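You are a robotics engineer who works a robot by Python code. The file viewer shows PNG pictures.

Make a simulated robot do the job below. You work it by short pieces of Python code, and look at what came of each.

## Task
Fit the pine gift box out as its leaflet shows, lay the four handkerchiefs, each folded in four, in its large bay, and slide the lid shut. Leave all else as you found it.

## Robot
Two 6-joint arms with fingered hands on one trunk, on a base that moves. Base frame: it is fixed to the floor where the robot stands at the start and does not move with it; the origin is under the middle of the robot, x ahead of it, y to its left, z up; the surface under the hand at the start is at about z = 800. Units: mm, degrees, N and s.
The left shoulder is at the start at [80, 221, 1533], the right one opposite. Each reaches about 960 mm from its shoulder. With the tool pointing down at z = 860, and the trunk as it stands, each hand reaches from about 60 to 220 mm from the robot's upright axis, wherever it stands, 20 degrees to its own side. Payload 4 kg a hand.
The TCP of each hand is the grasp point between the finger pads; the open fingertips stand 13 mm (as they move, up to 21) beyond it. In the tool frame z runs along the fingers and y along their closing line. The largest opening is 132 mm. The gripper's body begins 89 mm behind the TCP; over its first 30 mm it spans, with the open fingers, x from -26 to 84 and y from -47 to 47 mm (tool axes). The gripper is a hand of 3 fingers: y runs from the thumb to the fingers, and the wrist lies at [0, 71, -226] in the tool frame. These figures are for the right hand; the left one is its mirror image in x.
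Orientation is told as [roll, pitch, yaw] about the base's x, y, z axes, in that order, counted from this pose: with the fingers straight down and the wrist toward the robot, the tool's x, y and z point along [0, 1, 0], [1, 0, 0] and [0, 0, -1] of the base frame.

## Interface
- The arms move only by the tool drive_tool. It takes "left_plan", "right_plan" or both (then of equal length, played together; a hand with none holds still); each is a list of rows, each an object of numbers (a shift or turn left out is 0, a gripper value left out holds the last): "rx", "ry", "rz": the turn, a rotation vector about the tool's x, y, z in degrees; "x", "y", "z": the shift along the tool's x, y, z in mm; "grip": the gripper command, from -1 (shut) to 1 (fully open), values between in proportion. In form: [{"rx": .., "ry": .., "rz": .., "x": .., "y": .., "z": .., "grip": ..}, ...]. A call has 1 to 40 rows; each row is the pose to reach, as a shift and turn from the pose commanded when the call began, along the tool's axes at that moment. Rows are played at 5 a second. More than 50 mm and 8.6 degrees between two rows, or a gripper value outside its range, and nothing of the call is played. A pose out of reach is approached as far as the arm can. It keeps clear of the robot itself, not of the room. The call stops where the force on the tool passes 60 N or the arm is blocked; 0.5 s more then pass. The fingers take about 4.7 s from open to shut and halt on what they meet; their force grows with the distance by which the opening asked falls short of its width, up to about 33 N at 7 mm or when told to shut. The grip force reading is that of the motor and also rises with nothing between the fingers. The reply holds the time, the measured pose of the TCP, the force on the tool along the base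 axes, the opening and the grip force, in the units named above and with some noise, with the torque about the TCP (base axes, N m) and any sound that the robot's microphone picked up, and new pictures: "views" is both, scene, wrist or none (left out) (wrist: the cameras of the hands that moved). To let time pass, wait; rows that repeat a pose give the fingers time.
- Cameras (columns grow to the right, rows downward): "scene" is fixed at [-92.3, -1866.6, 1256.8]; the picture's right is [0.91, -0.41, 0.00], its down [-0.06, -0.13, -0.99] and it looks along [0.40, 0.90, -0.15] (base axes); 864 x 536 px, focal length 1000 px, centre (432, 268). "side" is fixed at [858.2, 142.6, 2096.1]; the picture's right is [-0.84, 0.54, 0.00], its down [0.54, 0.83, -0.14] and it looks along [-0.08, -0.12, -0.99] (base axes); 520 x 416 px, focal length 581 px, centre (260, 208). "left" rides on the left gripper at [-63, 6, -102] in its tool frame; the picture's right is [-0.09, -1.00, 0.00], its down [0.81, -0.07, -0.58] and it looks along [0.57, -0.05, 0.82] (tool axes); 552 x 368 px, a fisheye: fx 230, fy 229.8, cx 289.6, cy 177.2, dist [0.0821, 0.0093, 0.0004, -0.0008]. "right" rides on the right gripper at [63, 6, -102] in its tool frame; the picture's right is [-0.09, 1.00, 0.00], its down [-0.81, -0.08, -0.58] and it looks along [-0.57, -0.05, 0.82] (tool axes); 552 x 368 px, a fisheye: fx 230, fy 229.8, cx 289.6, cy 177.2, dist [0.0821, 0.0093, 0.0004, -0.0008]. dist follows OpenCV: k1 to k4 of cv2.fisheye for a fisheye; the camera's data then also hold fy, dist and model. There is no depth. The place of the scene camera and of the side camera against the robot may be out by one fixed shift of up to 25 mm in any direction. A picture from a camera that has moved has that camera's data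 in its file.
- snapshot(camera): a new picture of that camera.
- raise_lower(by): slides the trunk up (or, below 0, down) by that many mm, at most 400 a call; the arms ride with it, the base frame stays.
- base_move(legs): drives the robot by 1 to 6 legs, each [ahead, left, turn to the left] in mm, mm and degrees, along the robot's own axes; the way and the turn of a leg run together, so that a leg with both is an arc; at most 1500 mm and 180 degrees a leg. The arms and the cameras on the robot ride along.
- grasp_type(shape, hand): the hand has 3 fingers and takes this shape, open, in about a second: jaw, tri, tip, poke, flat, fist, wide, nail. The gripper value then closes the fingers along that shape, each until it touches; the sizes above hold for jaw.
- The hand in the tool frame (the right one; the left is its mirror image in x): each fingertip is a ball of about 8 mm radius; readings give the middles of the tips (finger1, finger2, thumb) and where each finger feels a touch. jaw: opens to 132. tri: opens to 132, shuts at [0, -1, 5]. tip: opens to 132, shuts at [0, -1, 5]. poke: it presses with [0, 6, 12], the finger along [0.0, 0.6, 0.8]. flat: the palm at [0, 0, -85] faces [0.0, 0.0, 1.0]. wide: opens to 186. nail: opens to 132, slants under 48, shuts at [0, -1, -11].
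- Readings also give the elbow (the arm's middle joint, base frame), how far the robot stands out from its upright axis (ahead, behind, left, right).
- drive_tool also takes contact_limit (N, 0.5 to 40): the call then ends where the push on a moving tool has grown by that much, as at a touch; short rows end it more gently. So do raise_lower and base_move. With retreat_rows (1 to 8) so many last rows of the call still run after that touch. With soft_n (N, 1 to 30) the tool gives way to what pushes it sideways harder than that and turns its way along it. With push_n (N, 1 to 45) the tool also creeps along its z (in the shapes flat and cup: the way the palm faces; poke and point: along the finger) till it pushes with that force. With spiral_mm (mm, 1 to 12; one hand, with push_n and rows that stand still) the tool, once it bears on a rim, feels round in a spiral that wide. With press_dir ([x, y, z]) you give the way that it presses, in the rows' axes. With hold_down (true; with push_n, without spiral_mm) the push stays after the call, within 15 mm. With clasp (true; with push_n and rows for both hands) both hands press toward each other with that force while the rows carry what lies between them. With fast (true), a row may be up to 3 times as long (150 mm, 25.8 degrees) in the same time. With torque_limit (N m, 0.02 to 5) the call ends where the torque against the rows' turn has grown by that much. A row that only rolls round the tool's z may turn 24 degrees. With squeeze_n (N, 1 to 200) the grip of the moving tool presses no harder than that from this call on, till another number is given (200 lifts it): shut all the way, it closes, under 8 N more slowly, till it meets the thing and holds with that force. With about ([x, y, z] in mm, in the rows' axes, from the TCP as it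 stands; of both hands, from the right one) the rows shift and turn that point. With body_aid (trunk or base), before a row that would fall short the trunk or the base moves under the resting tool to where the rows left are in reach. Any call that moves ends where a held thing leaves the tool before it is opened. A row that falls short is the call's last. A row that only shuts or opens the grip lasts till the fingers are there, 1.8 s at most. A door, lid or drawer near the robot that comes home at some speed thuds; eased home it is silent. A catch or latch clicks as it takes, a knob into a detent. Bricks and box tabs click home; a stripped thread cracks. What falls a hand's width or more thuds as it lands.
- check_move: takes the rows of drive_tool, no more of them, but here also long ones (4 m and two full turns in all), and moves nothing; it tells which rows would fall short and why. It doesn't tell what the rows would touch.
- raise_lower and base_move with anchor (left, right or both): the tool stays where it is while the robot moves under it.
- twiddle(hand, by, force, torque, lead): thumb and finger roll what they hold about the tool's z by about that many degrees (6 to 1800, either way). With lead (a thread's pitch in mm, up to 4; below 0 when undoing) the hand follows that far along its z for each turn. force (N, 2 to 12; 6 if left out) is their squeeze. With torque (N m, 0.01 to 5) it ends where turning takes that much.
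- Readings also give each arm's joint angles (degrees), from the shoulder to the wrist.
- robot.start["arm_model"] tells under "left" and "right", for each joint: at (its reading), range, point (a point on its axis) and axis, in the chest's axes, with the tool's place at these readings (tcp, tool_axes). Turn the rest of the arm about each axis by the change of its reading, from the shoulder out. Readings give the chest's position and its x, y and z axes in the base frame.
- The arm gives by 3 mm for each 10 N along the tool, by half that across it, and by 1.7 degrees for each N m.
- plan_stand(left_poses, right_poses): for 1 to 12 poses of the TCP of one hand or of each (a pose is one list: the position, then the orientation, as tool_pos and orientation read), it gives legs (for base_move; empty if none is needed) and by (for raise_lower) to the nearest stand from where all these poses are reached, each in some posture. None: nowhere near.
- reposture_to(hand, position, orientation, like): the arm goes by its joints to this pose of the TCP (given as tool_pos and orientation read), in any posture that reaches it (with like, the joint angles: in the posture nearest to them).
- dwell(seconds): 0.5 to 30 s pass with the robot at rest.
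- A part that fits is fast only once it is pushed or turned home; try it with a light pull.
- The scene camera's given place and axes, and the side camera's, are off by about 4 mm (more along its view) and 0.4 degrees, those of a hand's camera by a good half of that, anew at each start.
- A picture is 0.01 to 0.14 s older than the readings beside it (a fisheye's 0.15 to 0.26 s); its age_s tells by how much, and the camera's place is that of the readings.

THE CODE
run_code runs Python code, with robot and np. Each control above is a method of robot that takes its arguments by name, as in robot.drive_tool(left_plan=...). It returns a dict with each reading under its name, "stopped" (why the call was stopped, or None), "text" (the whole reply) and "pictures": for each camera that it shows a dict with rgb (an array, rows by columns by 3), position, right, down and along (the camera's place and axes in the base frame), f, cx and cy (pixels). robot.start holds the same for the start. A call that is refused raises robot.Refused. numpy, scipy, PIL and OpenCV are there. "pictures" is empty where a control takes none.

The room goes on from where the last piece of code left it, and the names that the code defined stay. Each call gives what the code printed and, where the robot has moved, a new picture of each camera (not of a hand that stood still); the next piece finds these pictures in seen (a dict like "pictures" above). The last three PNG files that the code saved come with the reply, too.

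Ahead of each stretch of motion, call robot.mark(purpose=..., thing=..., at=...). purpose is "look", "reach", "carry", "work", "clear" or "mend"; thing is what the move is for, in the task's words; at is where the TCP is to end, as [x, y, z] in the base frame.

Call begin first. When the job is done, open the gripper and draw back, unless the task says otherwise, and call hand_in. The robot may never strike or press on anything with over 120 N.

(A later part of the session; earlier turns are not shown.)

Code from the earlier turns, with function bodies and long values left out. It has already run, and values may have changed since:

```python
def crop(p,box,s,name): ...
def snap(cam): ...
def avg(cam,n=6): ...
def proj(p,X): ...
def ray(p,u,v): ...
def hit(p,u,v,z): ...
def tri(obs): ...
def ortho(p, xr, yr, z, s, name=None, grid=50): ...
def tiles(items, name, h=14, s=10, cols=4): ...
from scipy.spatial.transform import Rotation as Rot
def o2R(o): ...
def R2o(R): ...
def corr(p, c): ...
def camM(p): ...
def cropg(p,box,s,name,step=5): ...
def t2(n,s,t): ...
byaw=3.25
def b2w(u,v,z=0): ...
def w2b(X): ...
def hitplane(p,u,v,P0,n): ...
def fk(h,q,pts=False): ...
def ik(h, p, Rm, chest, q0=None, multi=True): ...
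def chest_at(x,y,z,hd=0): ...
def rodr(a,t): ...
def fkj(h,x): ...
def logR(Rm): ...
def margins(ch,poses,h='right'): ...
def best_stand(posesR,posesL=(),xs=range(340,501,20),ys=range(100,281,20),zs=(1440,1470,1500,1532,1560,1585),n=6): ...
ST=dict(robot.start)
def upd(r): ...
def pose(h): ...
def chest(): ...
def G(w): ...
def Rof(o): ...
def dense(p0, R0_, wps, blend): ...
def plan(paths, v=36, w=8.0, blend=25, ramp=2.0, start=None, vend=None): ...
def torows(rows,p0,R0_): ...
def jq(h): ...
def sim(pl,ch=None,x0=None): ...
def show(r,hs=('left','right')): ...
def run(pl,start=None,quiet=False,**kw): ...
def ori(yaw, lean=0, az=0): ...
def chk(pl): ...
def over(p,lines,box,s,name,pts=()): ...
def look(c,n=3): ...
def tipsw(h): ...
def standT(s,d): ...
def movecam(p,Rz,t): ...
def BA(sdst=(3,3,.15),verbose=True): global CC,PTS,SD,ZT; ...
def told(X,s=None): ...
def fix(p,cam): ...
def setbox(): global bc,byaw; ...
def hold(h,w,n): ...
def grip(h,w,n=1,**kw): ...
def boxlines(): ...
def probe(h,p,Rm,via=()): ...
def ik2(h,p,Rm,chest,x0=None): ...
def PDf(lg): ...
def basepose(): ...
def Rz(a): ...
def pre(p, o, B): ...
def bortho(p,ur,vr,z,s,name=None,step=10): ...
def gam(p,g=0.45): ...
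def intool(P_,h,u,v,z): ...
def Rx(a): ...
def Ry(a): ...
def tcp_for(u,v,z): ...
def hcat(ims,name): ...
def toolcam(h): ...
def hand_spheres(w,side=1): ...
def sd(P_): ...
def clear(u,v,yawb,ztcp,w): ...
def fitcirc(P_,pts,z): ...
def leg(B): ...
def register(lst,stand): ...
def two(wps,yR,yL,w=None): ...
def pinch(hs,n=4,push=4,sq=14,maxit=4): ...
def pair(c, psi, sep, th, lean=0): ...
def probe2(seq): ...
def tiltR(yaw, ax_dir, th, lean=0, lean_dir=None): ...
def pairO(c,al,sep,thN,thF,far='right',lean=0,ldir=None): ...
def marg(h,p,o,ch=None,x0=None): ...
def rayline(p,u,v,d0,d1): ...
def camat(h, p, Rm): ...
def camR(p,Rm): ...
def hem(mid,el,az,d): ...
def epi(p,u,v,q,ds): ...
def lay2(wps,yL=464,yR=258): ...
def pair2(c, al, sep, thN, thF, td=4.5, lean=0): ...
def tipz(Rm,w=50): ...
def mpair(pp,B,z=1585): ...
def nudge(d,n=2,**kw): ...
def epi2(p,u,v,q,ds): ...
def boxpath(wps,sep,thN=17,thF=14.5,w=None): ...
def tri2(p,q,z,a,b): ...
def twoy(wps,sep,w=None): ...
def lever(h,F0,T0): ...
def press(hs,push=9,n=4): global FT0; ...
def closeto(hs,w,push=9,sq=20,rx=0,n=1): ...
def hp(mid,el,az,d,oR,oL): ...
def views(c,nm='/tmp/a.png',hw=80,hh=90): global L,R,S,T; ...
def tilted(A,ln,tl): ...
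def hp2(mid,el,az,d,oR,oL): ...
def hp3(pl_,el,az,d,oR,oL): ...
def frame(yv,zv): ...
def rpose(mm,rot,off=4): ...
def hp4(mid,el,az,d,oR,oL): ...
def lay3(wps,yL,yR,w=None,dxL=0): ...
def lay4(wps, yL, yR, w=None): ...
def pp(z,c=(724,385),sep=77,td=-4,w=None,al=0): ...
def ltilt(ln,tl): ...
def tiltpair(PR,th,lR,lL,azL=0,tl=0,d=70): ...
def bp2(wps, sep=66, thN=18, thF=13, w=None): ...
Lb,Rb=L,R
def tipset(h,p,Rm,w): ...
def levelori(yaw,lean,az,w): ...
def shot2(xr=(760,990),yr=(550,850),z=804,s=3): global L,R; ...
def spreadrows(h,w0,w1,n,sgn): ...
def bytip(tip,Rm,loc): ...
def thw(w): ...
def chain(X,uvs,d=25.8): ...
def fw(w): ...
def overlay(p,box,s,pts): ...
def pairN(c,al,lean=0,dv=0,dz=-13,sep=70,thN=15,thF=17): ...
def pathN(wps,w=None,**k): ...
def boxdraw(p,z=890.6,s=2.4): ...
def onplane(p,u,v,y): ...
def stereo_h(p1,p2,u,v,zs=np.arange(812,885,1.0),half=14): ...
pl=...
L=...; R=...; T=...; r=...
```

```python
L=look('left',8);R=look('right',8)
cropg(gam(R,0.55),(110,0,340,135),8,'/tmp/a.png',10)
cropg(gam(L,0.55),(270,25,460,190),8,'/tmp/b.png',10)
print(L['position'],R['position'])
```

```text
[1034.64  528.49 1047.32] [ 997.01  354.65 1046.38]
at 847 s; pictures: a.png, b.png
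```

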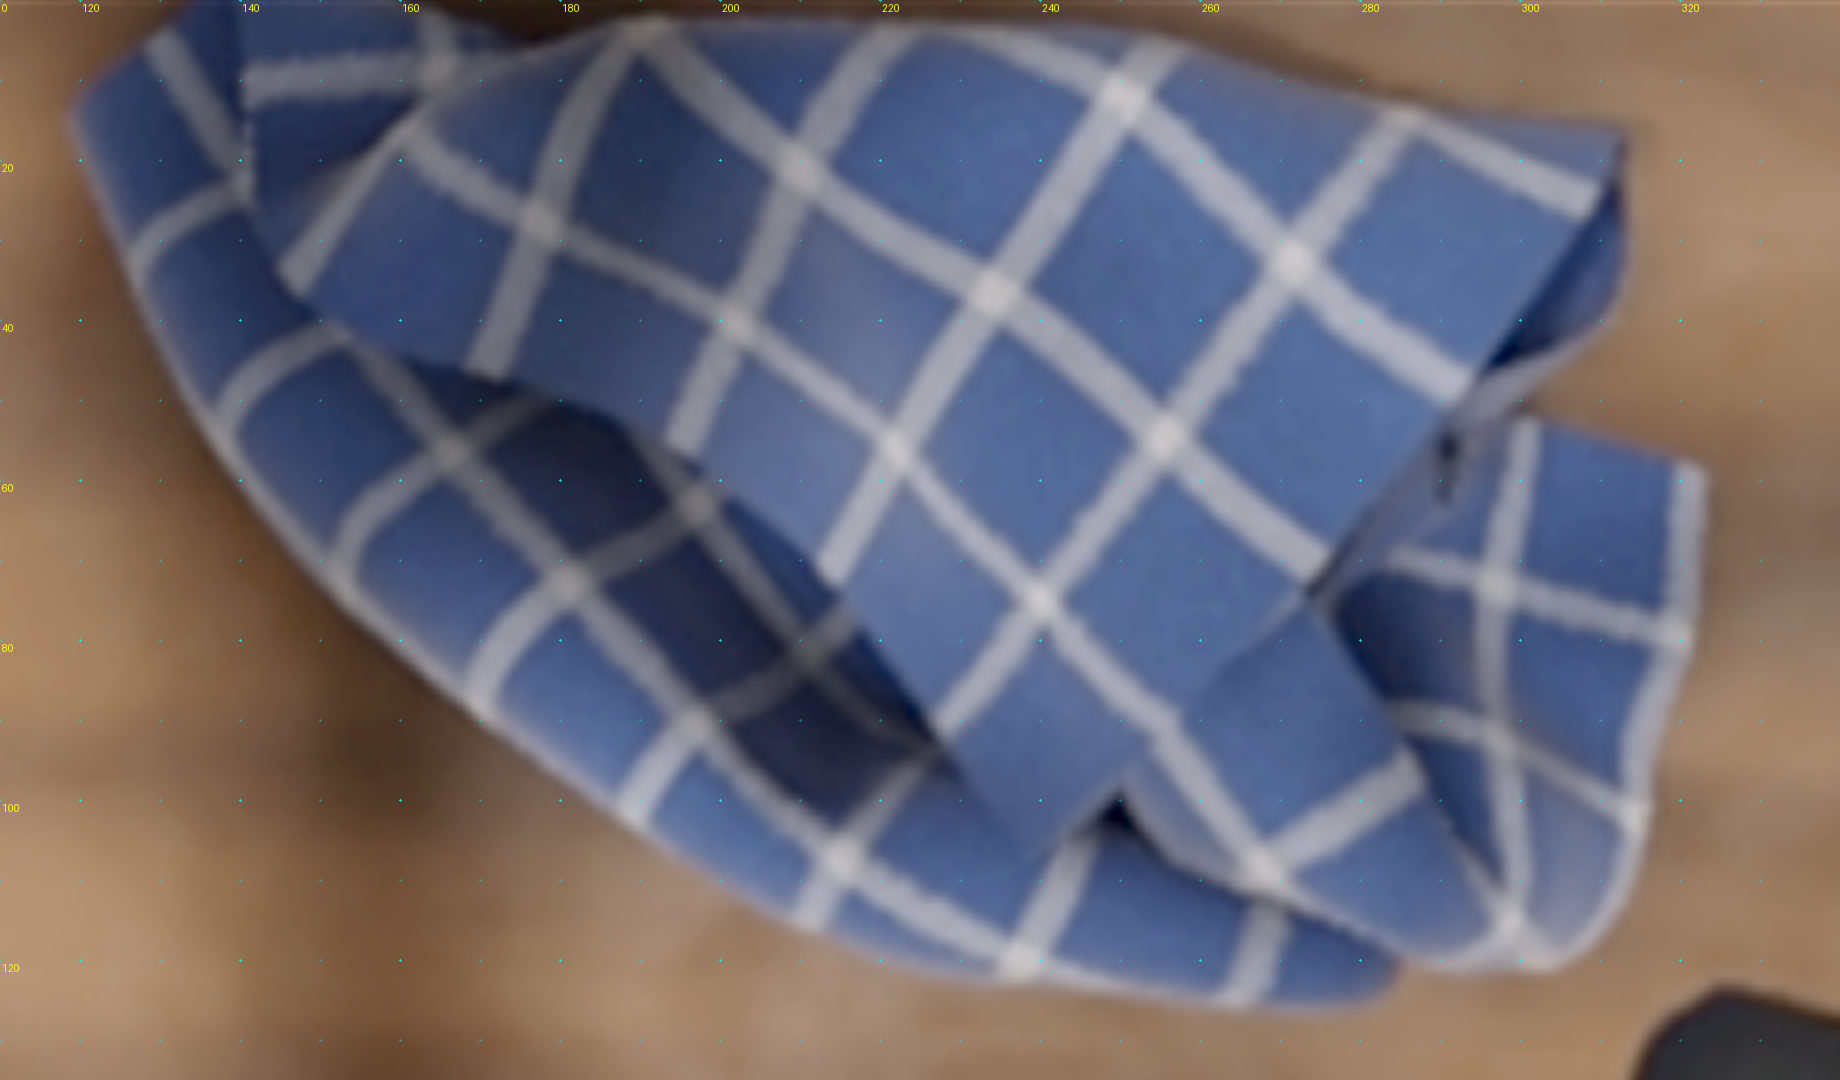

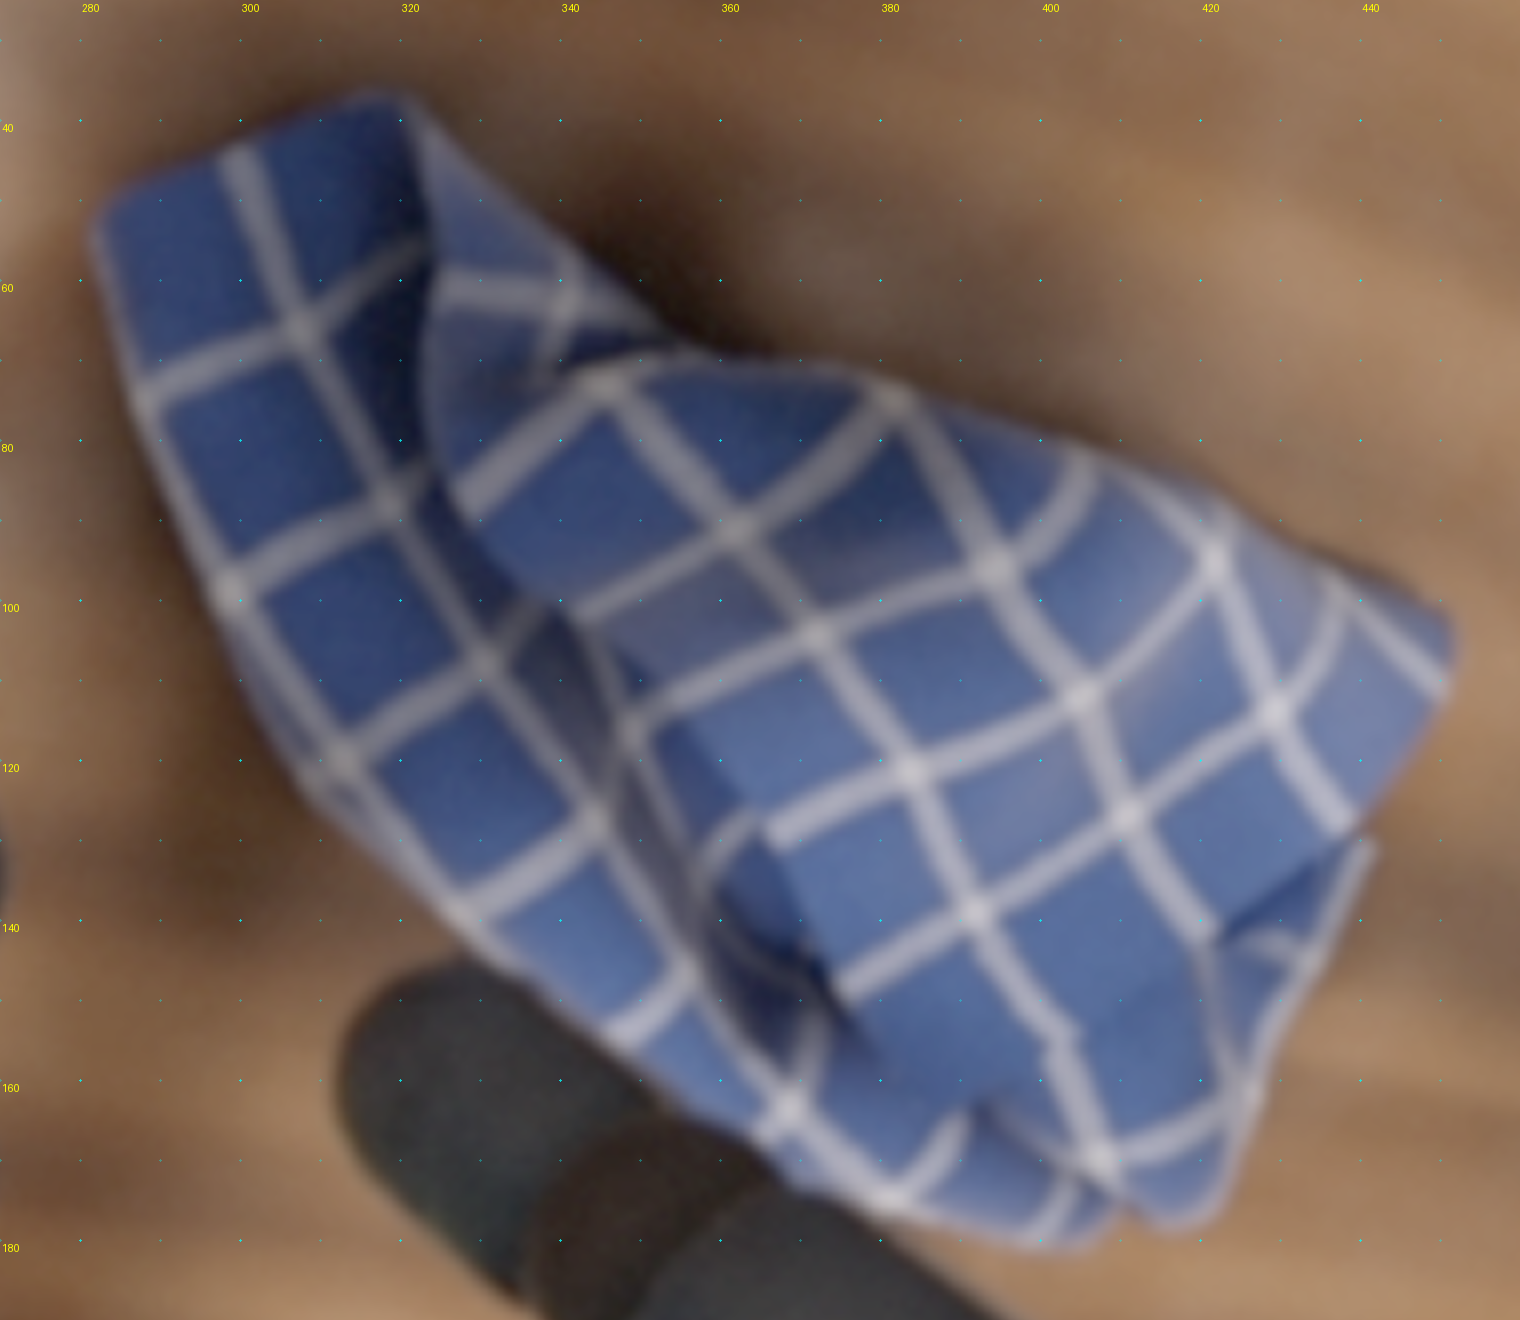

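```python
P_={'X11':((240,75),(391.5,139)),'h1l1':((228,91),(376,148.5)),'h2l1':((256,89.5),(402,153)),'h2l2':((274,71),(421,142)),'h2l3':((293,49),(438,128)),'X12':((255.5,54.5),(410.5,127)),'X21':((222,55),(384,121.5)),'h1l2':((214,72),(367,129)),'u1':((268,108.5),(407.5,169.5)),'u2':((215,107.5),(368.5,163.5)),'u3':((237,120),(380,174.5)),'u4':((287,97),(424,162)),'B':((322,58),(441,130)),'Bl1':((320,79),(433,145)),'P':((239,107),(381,163)),'X13':((271.5,33),(429,114.5))}
for k,(a,b) in P_.items():
    X,e=tri([(R,*a),(L,*b)]); print(k,X.round(1),e[0],e[1])
```

```text
X11 [953.7 399.8 824.3] [-0.1  0.4] [ 0.2 -0.3]
h1l1 [937.3 412.3 822.1] [-0.   0.1] [ 0.  -0.1]
h2l1 [942.1 383.3 830.2] [-0.   0.1] [ 0.  -0.1]
h2l2 [960.9 367.3 831.7] [-0.   0.1] [ 0. -0.]
h2l3 [981.3 352.  829. ] [-0.1  0.3] [ 0.1 -0.2]
X12 [973.7 385.2 827.2] [-0.2  0.7] [ 0.3 -0.5]
X21 [971.9 416.9 825.1] [-0.2  0.9] [ 0.4 -0.7]
h1l2 [954.8 428.1 814.9] [ 0.  -0.2] [-0.1  0.1]
u1 [926.1 370.7 836.6] [-0.   0.1] [ 0.1 -0.1]
u2 [924.7 421.8 837.7] [-0.   0.1] [ 0.  -0.1]
u3 [911.9 401.  834.9] [-0.   0.1] [ 0. -0.]
u4 [939.  353.6 835.9] [ 0.1 -0.5] [-0.2  0.3]
B [972.8 321.5 798.6] [-0.2  0.6] [ 0.3 -0.4]
Bl1 [949.9 320.4 796.2] [-0.3  0.9] [ 0.4 -0.7]
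P [922.1 400.7 825.6] [-0.   0.2] [ 0.1 -0.1]
X13 [993.4 371.7 830.2] [-0.2  0.8] [ 0.4 -0.6]
at 847 s; pictures: none, as the robot has not moved
```

```python
def lh(az,dn,camup=True):
    z=np.array([np.cos(np.radians(az))*np.cos(np.radians(dn)),np.sin(np.radians(az))*np.cos(np.radians(dn)),-np.sin(np.radians(dn))])
    y=np.array([np.cos(np.radians(az+90)),np.sin(np.radians(az+90)),0])*(1 if camup else -1)
    return frame(y,z)
def mm(h,p,o,ch):
    return round(ik2(h,np.asarray(p,float),o,ch,None)[1])
B=basepose(); ch=chest_at(B[0],B[1],1585,0)
for y in (380,450):
  for az in (45,70,90):
    print('R hang y',y,'az',az,[mm('right',(900,y,1180),ori(az-90,ln,az),ch) for ln in (40,55,70,85)])
for y in (420,490):
  for az in (-45,-70,-90,-110):
    print('L pinch y',y,'az',az,'up',[mm('left',(890,y,935),lh(az,dn,True),ch) for dn in (0,20,40)],'down',[mm('left',(890,y,935),lh(az,dn,False),ch) for dn in (0,20,40)])
for y in (540,600,660,720):
    print('L final y',y,[[mm('left',p,o,ch) for p in ((980,y,1040),(830,y,905),(980,y,825))] for o in (ori(10,20,0),ori(25,20,-30),ori(170,0,0),ori(170,25,-90),ori(155,15,-90))])
for y in (330,390,450,510):
    print('R final y',y,[[mm('right',p,o,ch) for p in ((980,y,1040),(830,y,905),(980,y,825))] for o in (ori(-135,0,0),ori(-115,0,0),ori(-115,20,0))])
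```

```text
R hang y 380 az 45 [5, 14, 8, 6]
R hang y 380 az 70 [-16, -11, -7, -6]
R hang y 380 az 90 [-30, -26, -24, -22]
R hang y 450 az 45 [14, 16, 11, 9]
R hang y 450 az 70 [-7, 0, 4, 6]
R hang y 450 az 90 [-22, -17, -14, -13]
L pinch y 420 az -45 up [27, 17, 17] down [19, 11, 10]
L pinch y 420 az -70 up [-99, 11, 12] down [-81, -71, 11]
L pinch y 420 az -90 up [-99, 0, -1] down [32, -49, -22]
L pinch y 420 az -110 up [-99, -99, -7] down [-99, 29, 17]
L pinch y 490 az -45 up [15, 13, 14] down [14, 6, 5]
L pinch y 490 az -70 up [-99, 2, 3] down [-67, -54, -13]
L pinch y 490 az -90 up [-99, -5, -7] down [29, 17, 13]
L pinch y 490 az -110 up [-99, -99, -12] down [-99, 30, 23]
L final y 540 [[-11, 12, 27], [-8, 13, 27], [-7, 8, -4], [-2, 5, 34], [12, 7, 34]]
L final y 600 [[-12, 11, 26], [-12, 7, 24], [-3, -4, 2], [7, 0, 31], [21, 2, 32]]
L final y 660 [[-13, 9, 25], [-15, 3, 22], [7, 1, 20], [14, 4, 31], [23, 3, 30]]
L final y 720 [[-14, 8, 25], [-17, 0, 22], [16, 0, 28], [21, 9, 36], [25, 8, 34]]
R final y 330 [[22, 11, 37], [32, 13, 40], [22, 4, 30]]
R final y 390 [[14, 6, 33], [36, 17, 44], [26, 9, 34]]
R final y 450 [[7, -8, 22], [29, 22, 42], [30, 10, 39]]
R final y 510 [[0, -2, 12], [24, 16, 30], [25, -5, 42]]
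at 847 s; pictures: none, as the robot has not moved
```

```python
oR=ori(-135,0,0)@Rot.from_rotvec([np.radians(0.5),0,0]).as_matrix(); pR=np.array([956,336.5,823.])
robot.mark(purpose='reach',thing='blue handkerchief',at=[956,336.5,815])
pl=plan({'right':[((948,329,875),ori(-130,0,0),20),(pR+[-4,-4,14],oR,20),(pR,oR,20)],'left':[((950,560,950),ori(70,15,-30),26),((935,585,955),ori(50,28,-45),26),((930,590,955),ori(46,30,-48),26)]},v=[26,18,8])
if chk(pl):
    r=run(pl); print([t.round(1) for t in tipsw('right')])
    R=look('right',5)
    hcat([ortho(gam(R,0.55),(900,1010),(290,400),801.5,8,None,10),cropg(gam(R,0.55),(170,50,410,290),3.7,None,10)],'/tmp/a.png')
```

```text
right 14 rows; margins [26, 31, 33, 32, 31, 31, 31, 31, 32, 32, 33, 34, 35, 35] end [-15.   4.  64.  34. -36. 128.] max dj 7
left 14 rows; margins [31, 29, 28, 26, 24, 22, 20, 17, 13, 9, 6, 5, 4, 4] end [  15.   -2.   88.   45. -109.   27.] max dj 10
every row is in reach
t 850.8 stopped: None
  right [956.2, 336.7, 822.7] [0.4, 0.2, -135.0] F [-0.1, -0.5, 0.4] T [0.07, 0.0, 0.0] w 19.2 gf 0.0
  left [930.2, 590.3, 954.7] [-30.2, 2.1, 45.6] F [1.0, -1.0, -2.8] T [-0.06, 0.06, -0.03] w 24.6 gf 0.0
   | left joints allow a turn about the tool's z of: [200.0, -140.0]
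   | right joints allow a turn about the tool's z of: [20.0, -120.0]
   | stops so far: 1
[array([952.3, 316. , 818.1]), array([934.7, 332.9, 817.3]), array([969.8, 350.1, 819.4])]
at 851 s; pictures: scene, right, left, side, a.png
```

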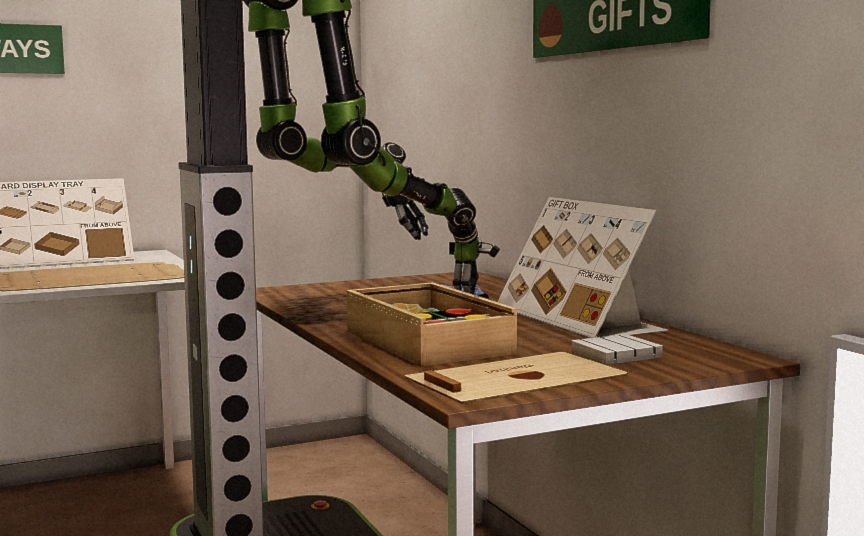

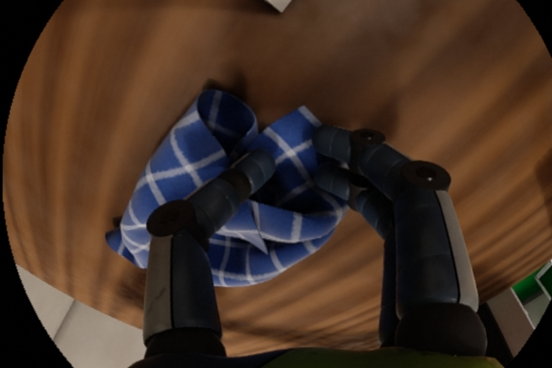

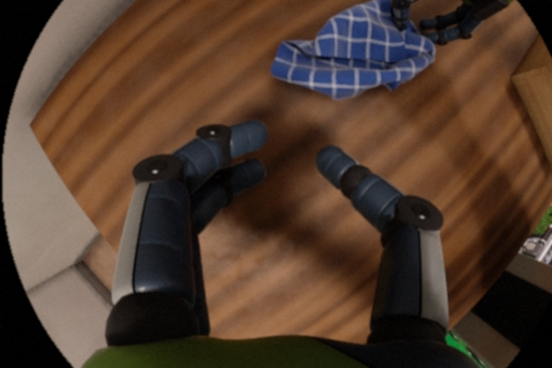

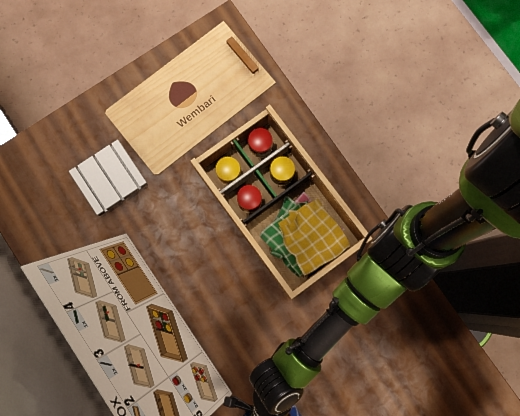

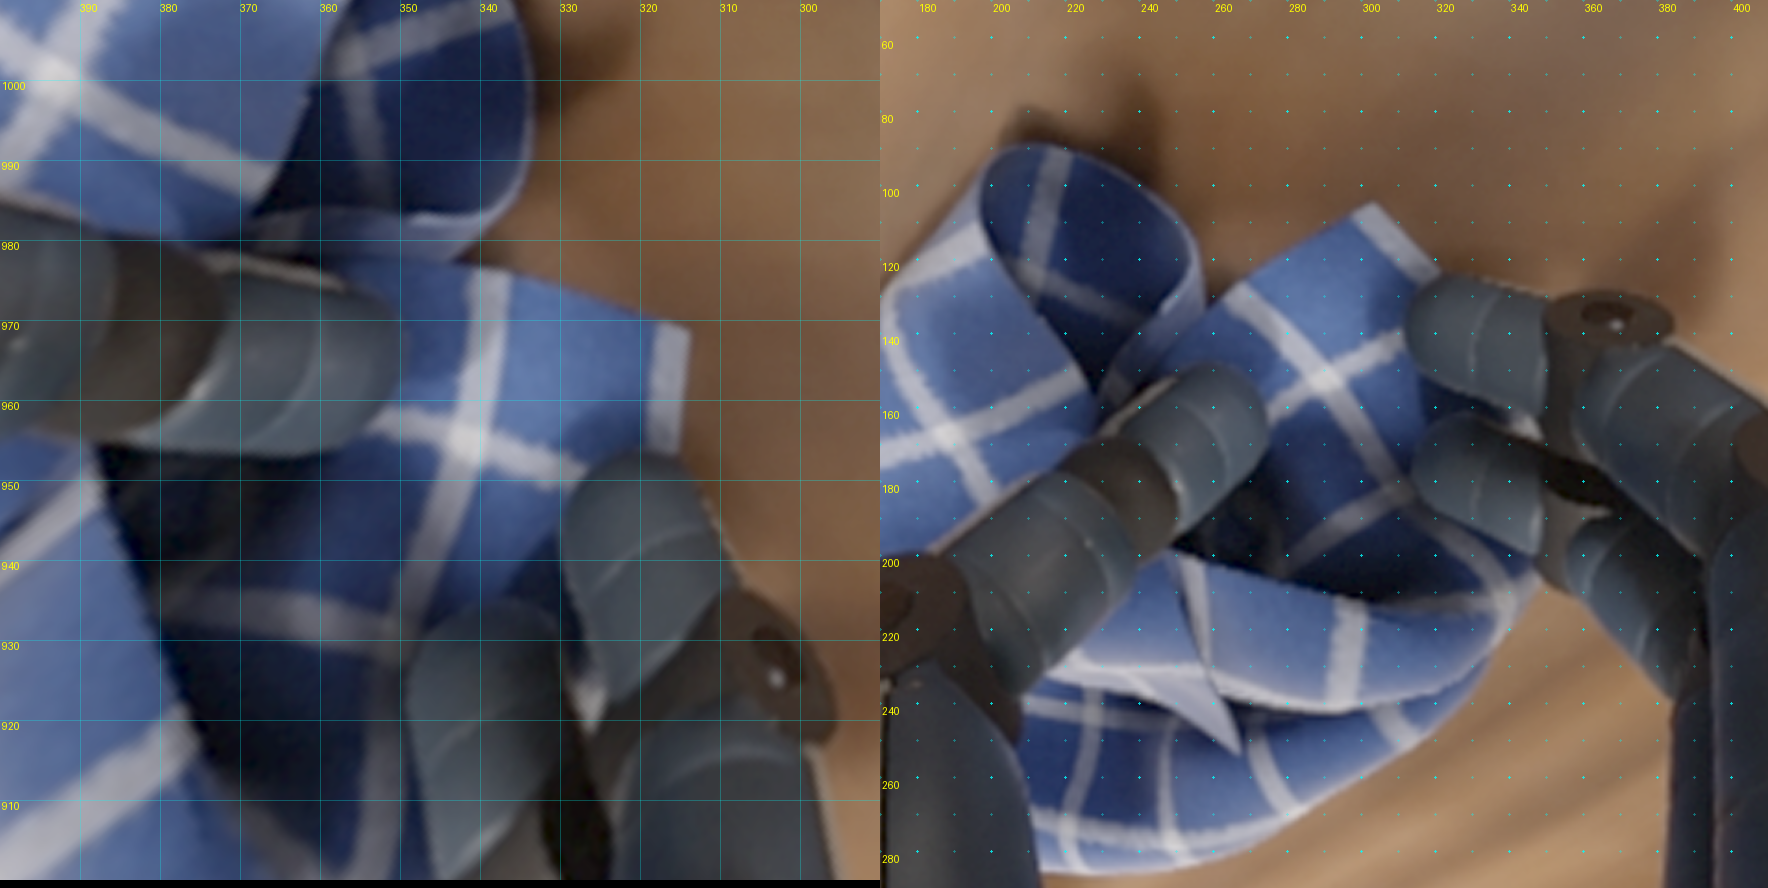

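```python
robot.mark(purpose='work',thing='blue handkerchief',at=[958,333,814])
pl=plan({'right':[(pR+[2,-3.5,-3],oR,None),(pR+[2,-3.5,-7.5],oR,None)]},v=5,blend=2,ramp=0.01); r=run(pl,quiet=True)
r=press(['right'],push=8,n=3)
r=closeto(['right'],0,8,20,n=4)
if ST['right_finger_force']<8: r=closeto(['right'],0,8,20,n=3)
R=look('right',5)
hcat([ortho(gam(R,0.55),(900,1010),(290,400),801.5,8,None,10),cropg(gam(R,0.55),(170,50,410,290),3.7,None,10)],'/tmp/a.png')
```

```text
right z 814.8 Fz, lever x, lever y(+fingers) (8.0, -10, -9) None [[11.3, 17.4, 4.8], [-12.5, 17.9, 5.3], [0.1, -19.1, 3.4]]
right z 814.2 w 0.0 gf 20.4 (7.1, -30, 24) None [[11.5, 1.5, 3.4], [-12.4, 4.4, 4.9], [0.0, -4.1, 3.4]]
at 855 s; pictures: scene, right, side, a.png
```

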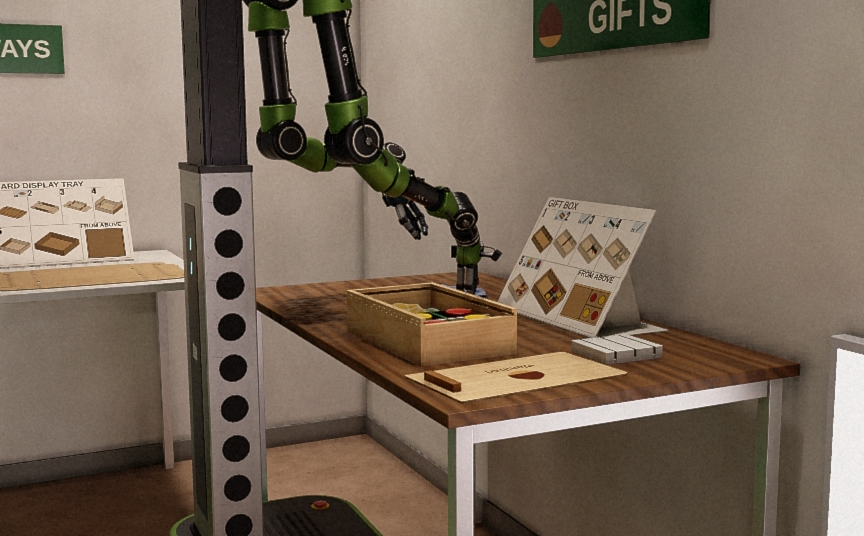

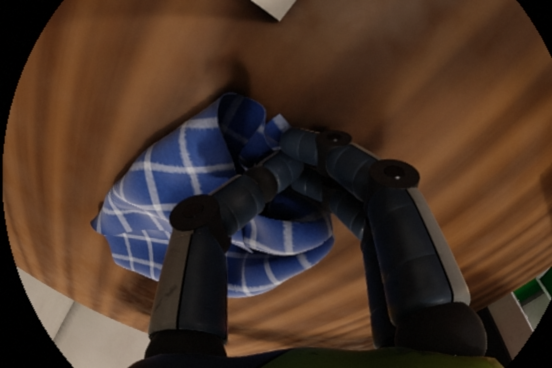

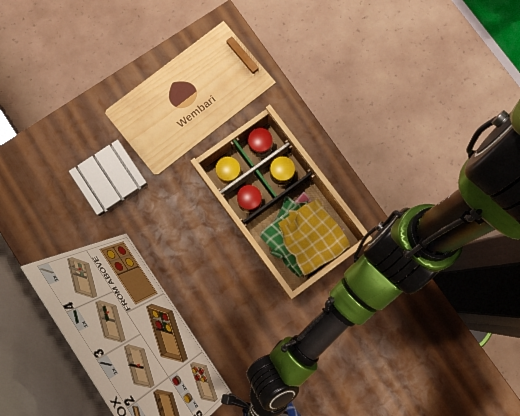

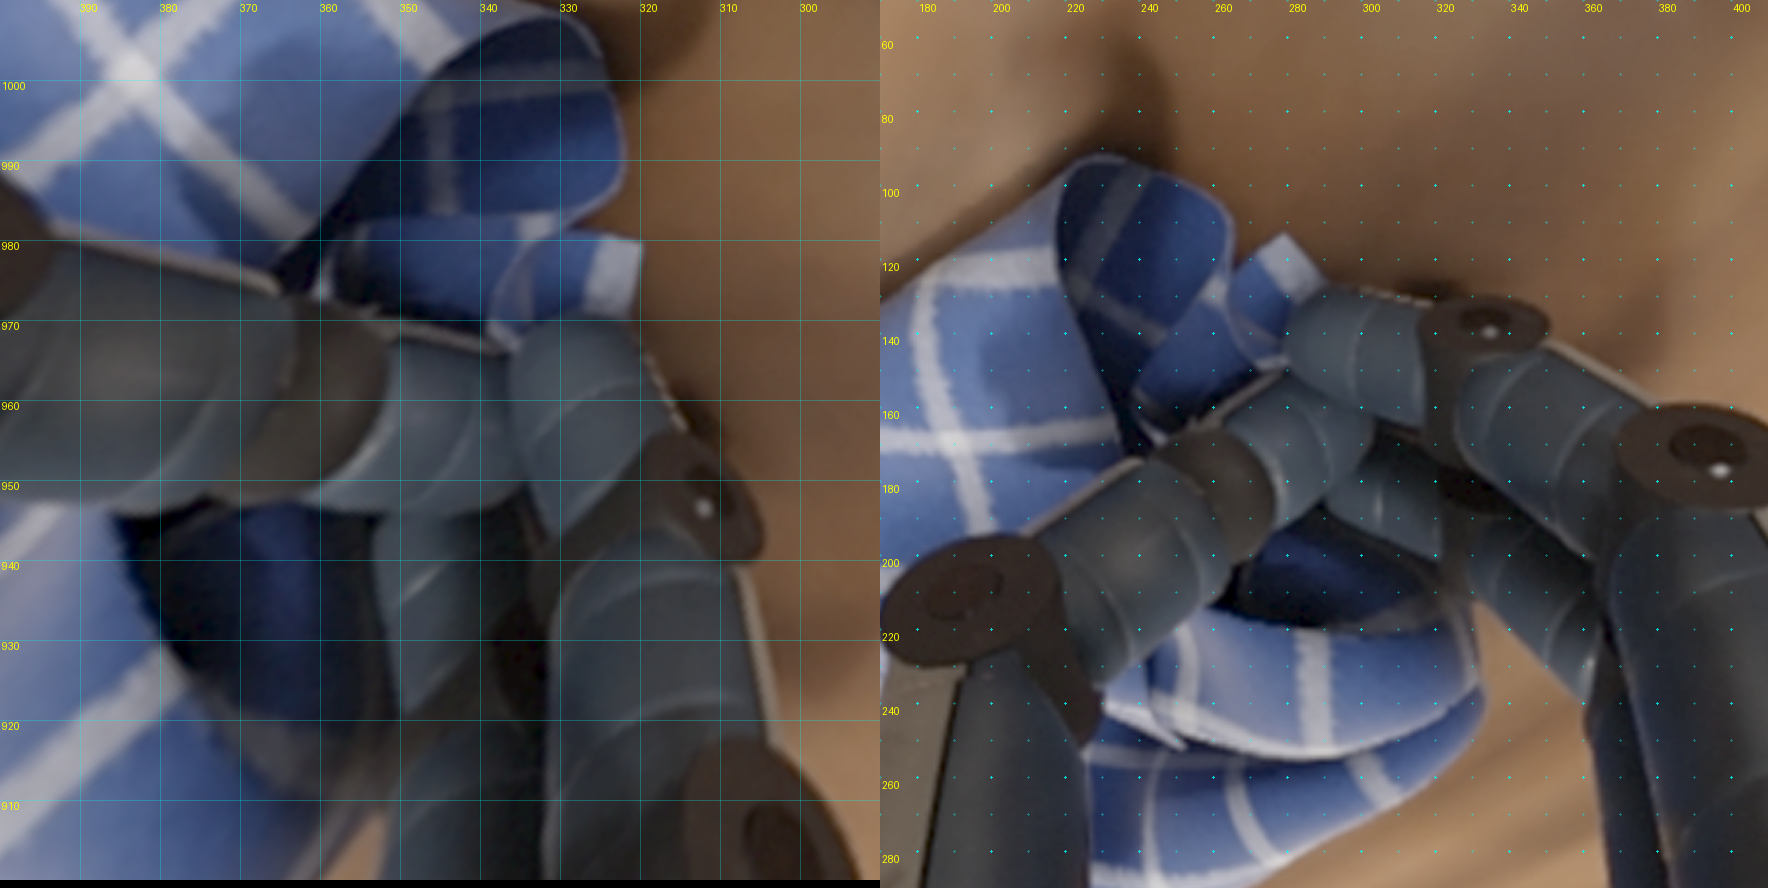

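```python
p0,R0=pose('right')
pl=plan({'right':[(p0+[0,0,20],R0,None),(p0+[-8,8,85],ori(-125,5,0),None)]},v=[7,16])
r=run(pl); print(ST['right_fingertips']); R=look('right',5); L=look('left',5)
hcat([cropg(gam(L,0.55),(250,0,552,200),3,None,10),cropg(gam(R,0.55),(130,30,430,330),3,None,10)],'/tmp/a.png')
```

```text
t 857.7 stopped: None
  right [950.2, 341.1, 896.5] [4.0, 2.7, -125.0] F [-0.2, -0.9, 0.5] T [0.11, 0.0, 0.01] w 0.0 gf 20.1
   | right joints allow a turn about the tool's z of: [20.0, -320.0]
   | stops so far: 1
[[11.5, 1.5, 3.4], [-12.0, 3.0, 5.1], [-0.2, -2.9, 2.2]]
at 858 s; pictures: scene, right, side, a.png
```

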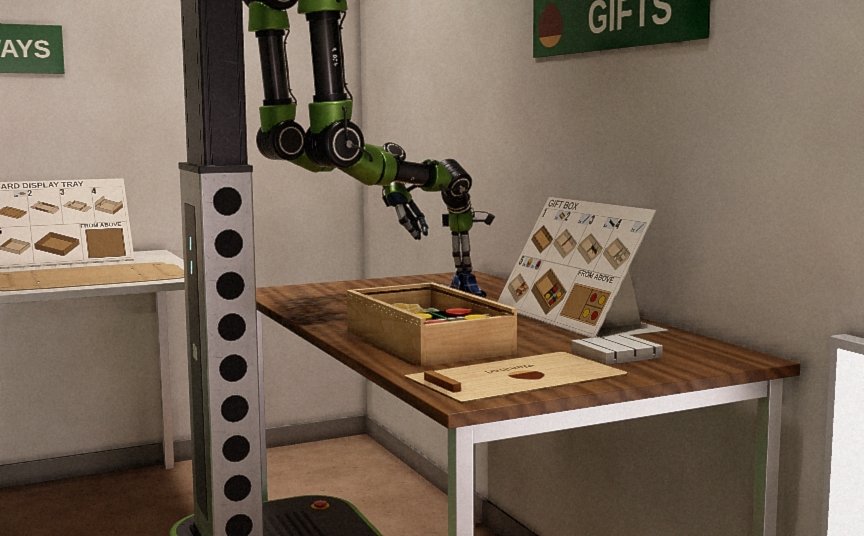

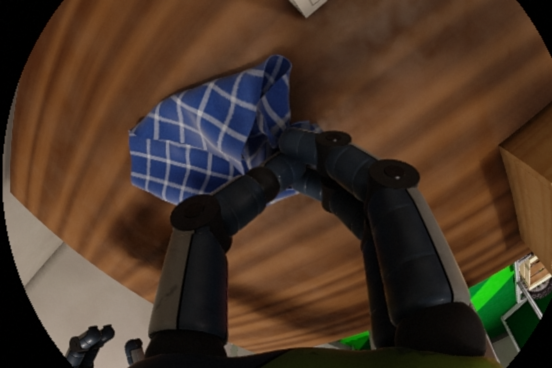

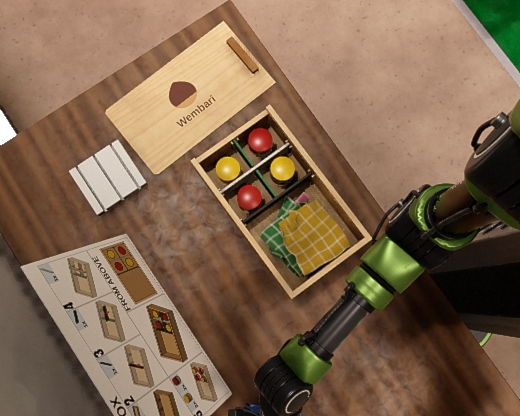

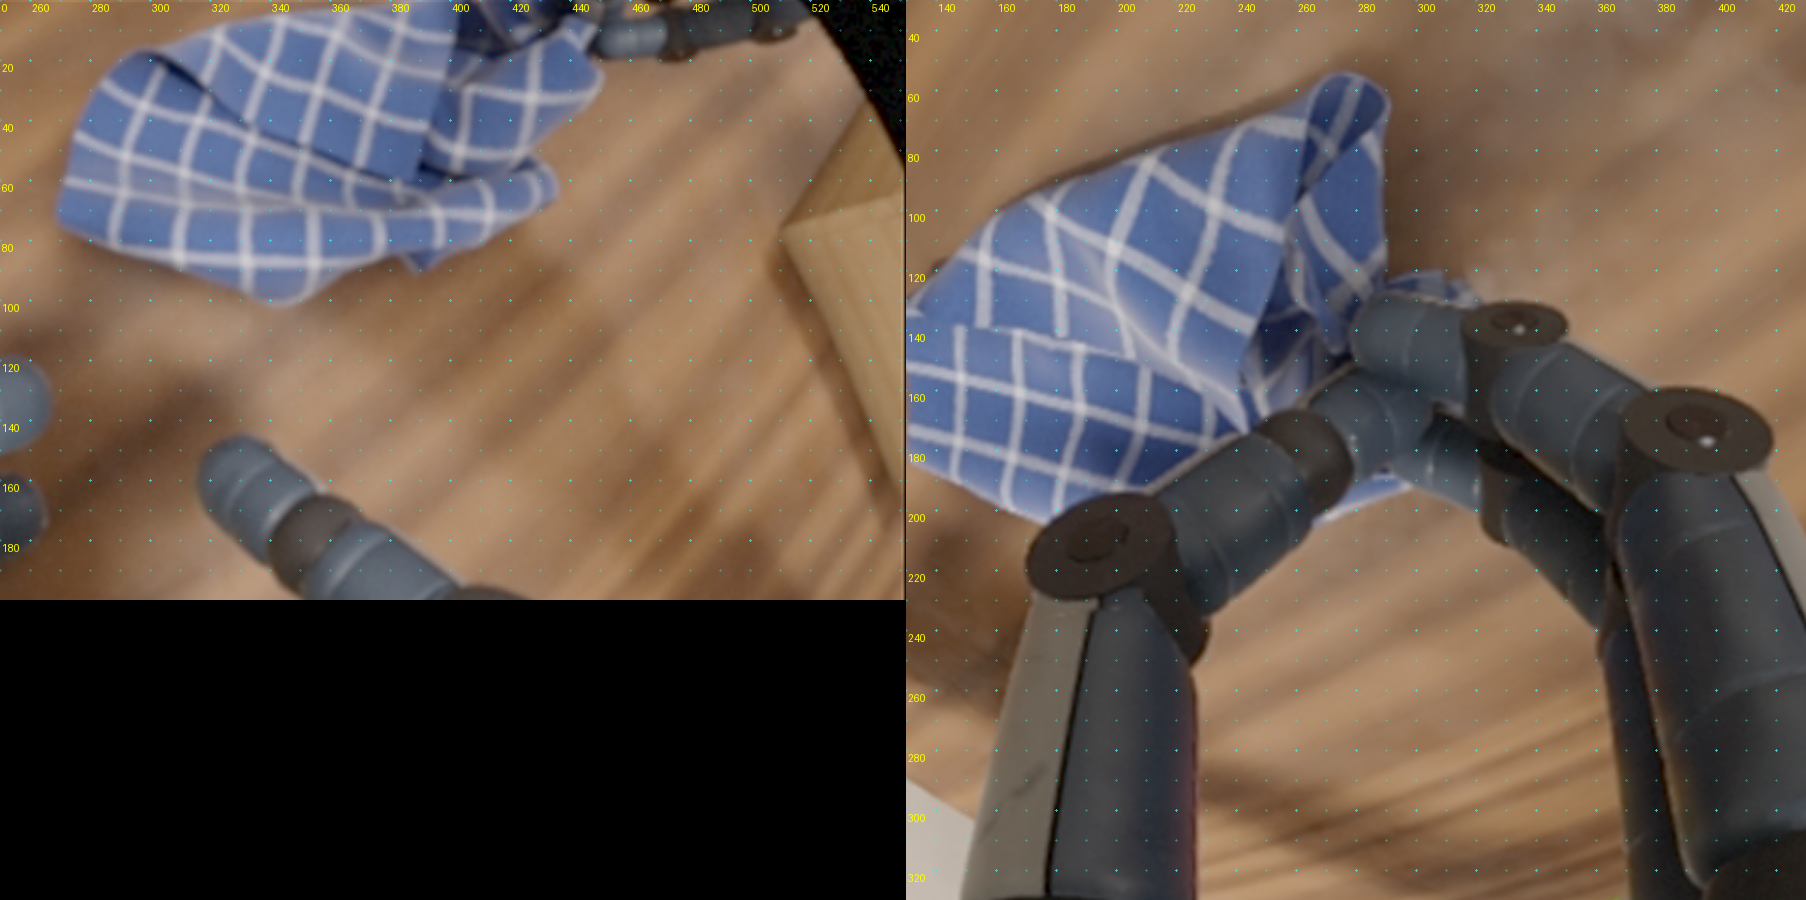

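```python
L=look('left');R=look('right');S=look('scene');D=look('side')
hcat([cropg(gam(L,0.7),(0,0,552,368),1.7,None,25),cropg(gam(R,0.7),(0,0,552,368),1.7,None,25)],'/tmp/b.png')
c=proj(S,np.array([950,400,860.])); print(c)
c2=proj(D,np.array([950,400,860.])); print(c2)
hcat([cropg(gam(S,0.8),(c[0]-50,c[1]-50,c[0]+50,c[1]+40),8,None,10),cropg(gam(D,0.8),(c2[0]-70,c2[1]-70,c2[0]+70,c2[1]+70),5.2,None,10)],'/tmp/a.png')
print(ST['right_fingertips'],ST['right_grip_width'],ST['right_finger_force'],ST.get('right_touch'))
```

```text
[453.26 277.63]
[286.1  430.25]
[[11.5, 1.5, 3.4], [-12.0, 3.0, 5.1], [-0.2, -2.9, 2.2]] 0.0 20.1 [None, [-15.0, 7.2, 12.6], None]
at 858 s; pictures: b.png, a.png
```

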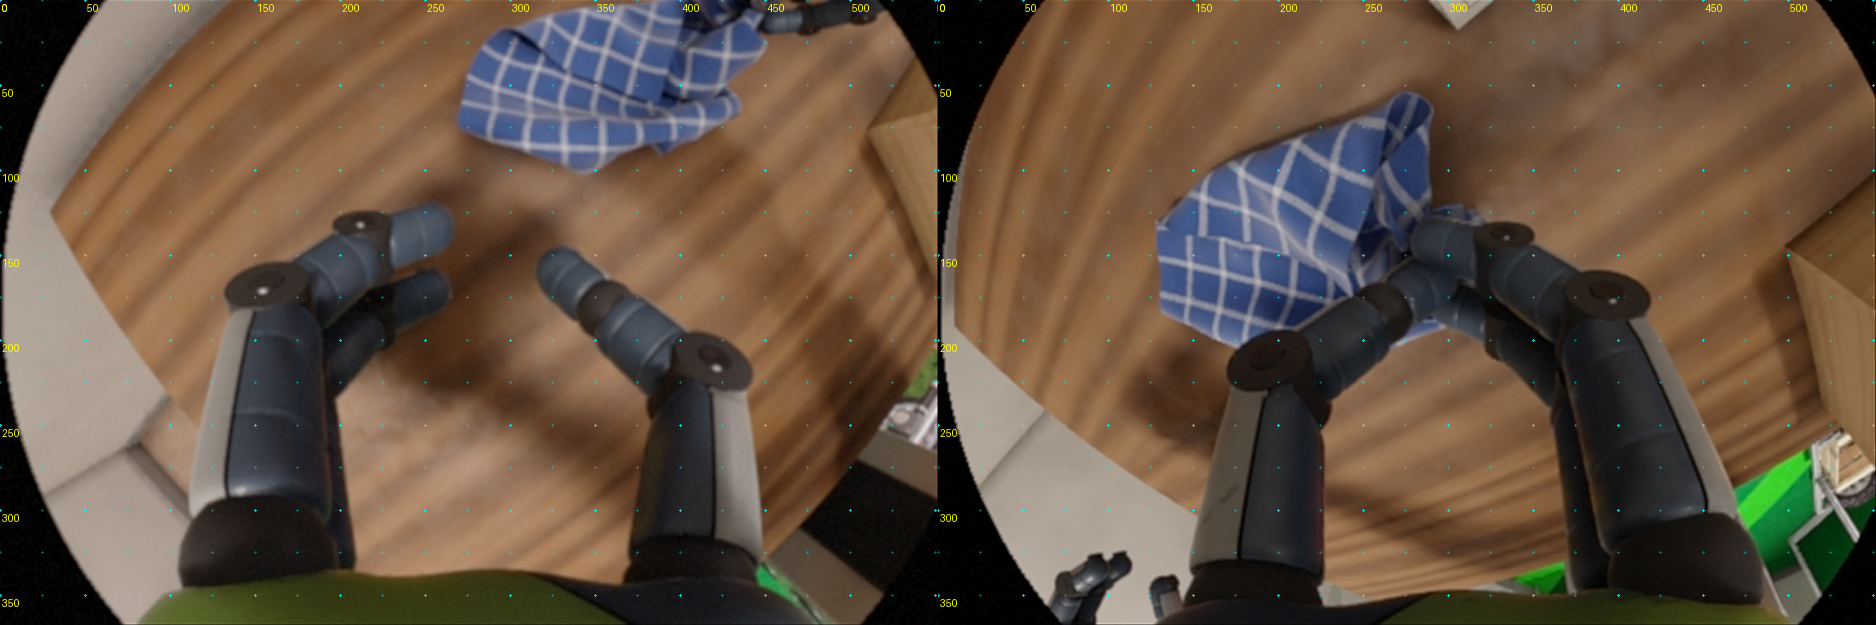

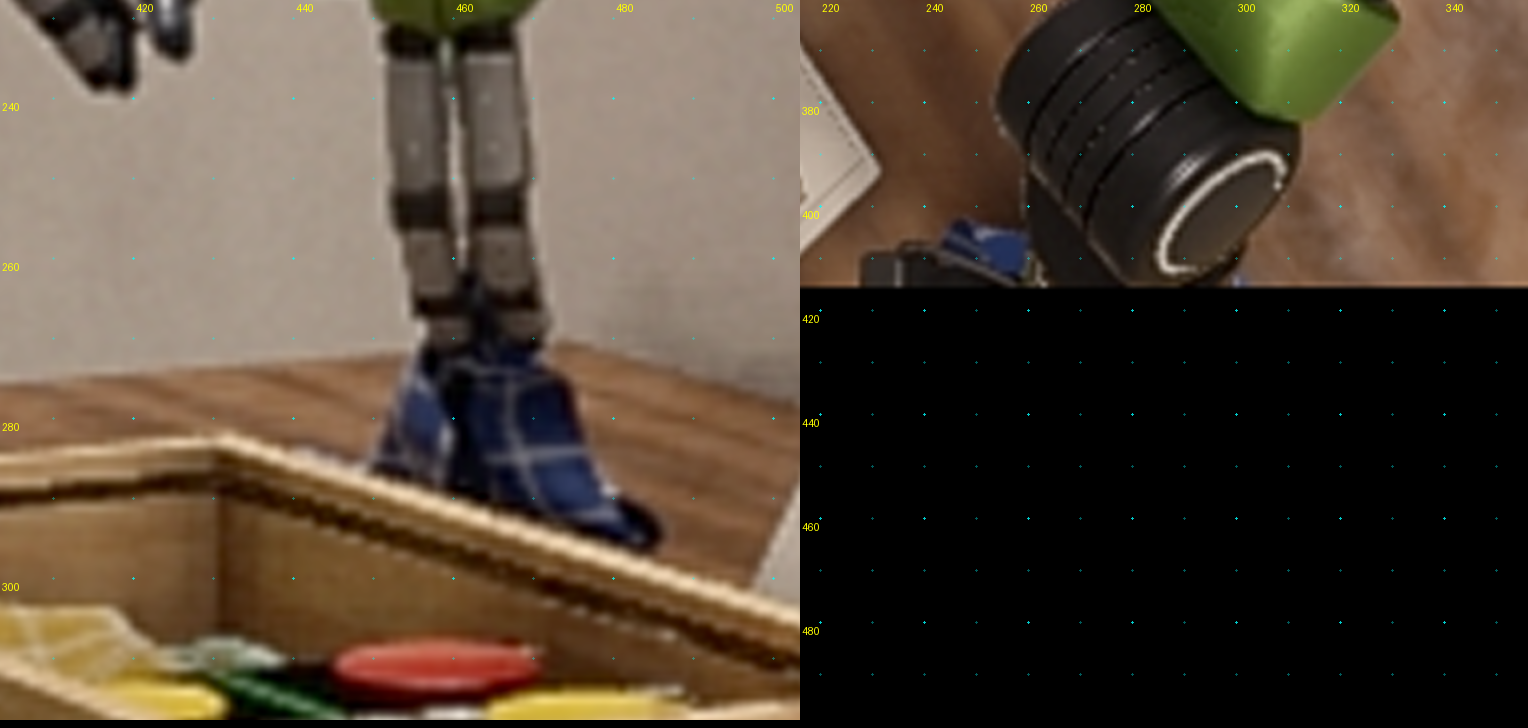

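```python
hcat([cropg(gam(R,0.55),(230,90,370,210),6.5,None,10),cropg(gam(L,0.55),(380,0,500,100),7.5,None,10)],'/tmp/a.png')
print(tipsw('right') if True else '')
print(pose('right'),pose('left'))
```

```text
[array([959.  , 333.26, 893.84]), array([939.13, 345.54, 890.44]), array([951.88, 343.58, 894.43])]
(array([950.2, 341.1, 896.5]), array([[ 0.82, -0.57,  0.08],
       [-0.57, -0.82, -0.  ],
       [ 0.07, -0.05, -1.  ]])) (array([930.3, 590.1, 954.8]), array([[-0.63,  0.7 ,  0.34],
       [ 0.59,  0.72, -0.37],
       [-0.5 , -0.04, -0.86]]))
at 858 s; pictures: a.png
```

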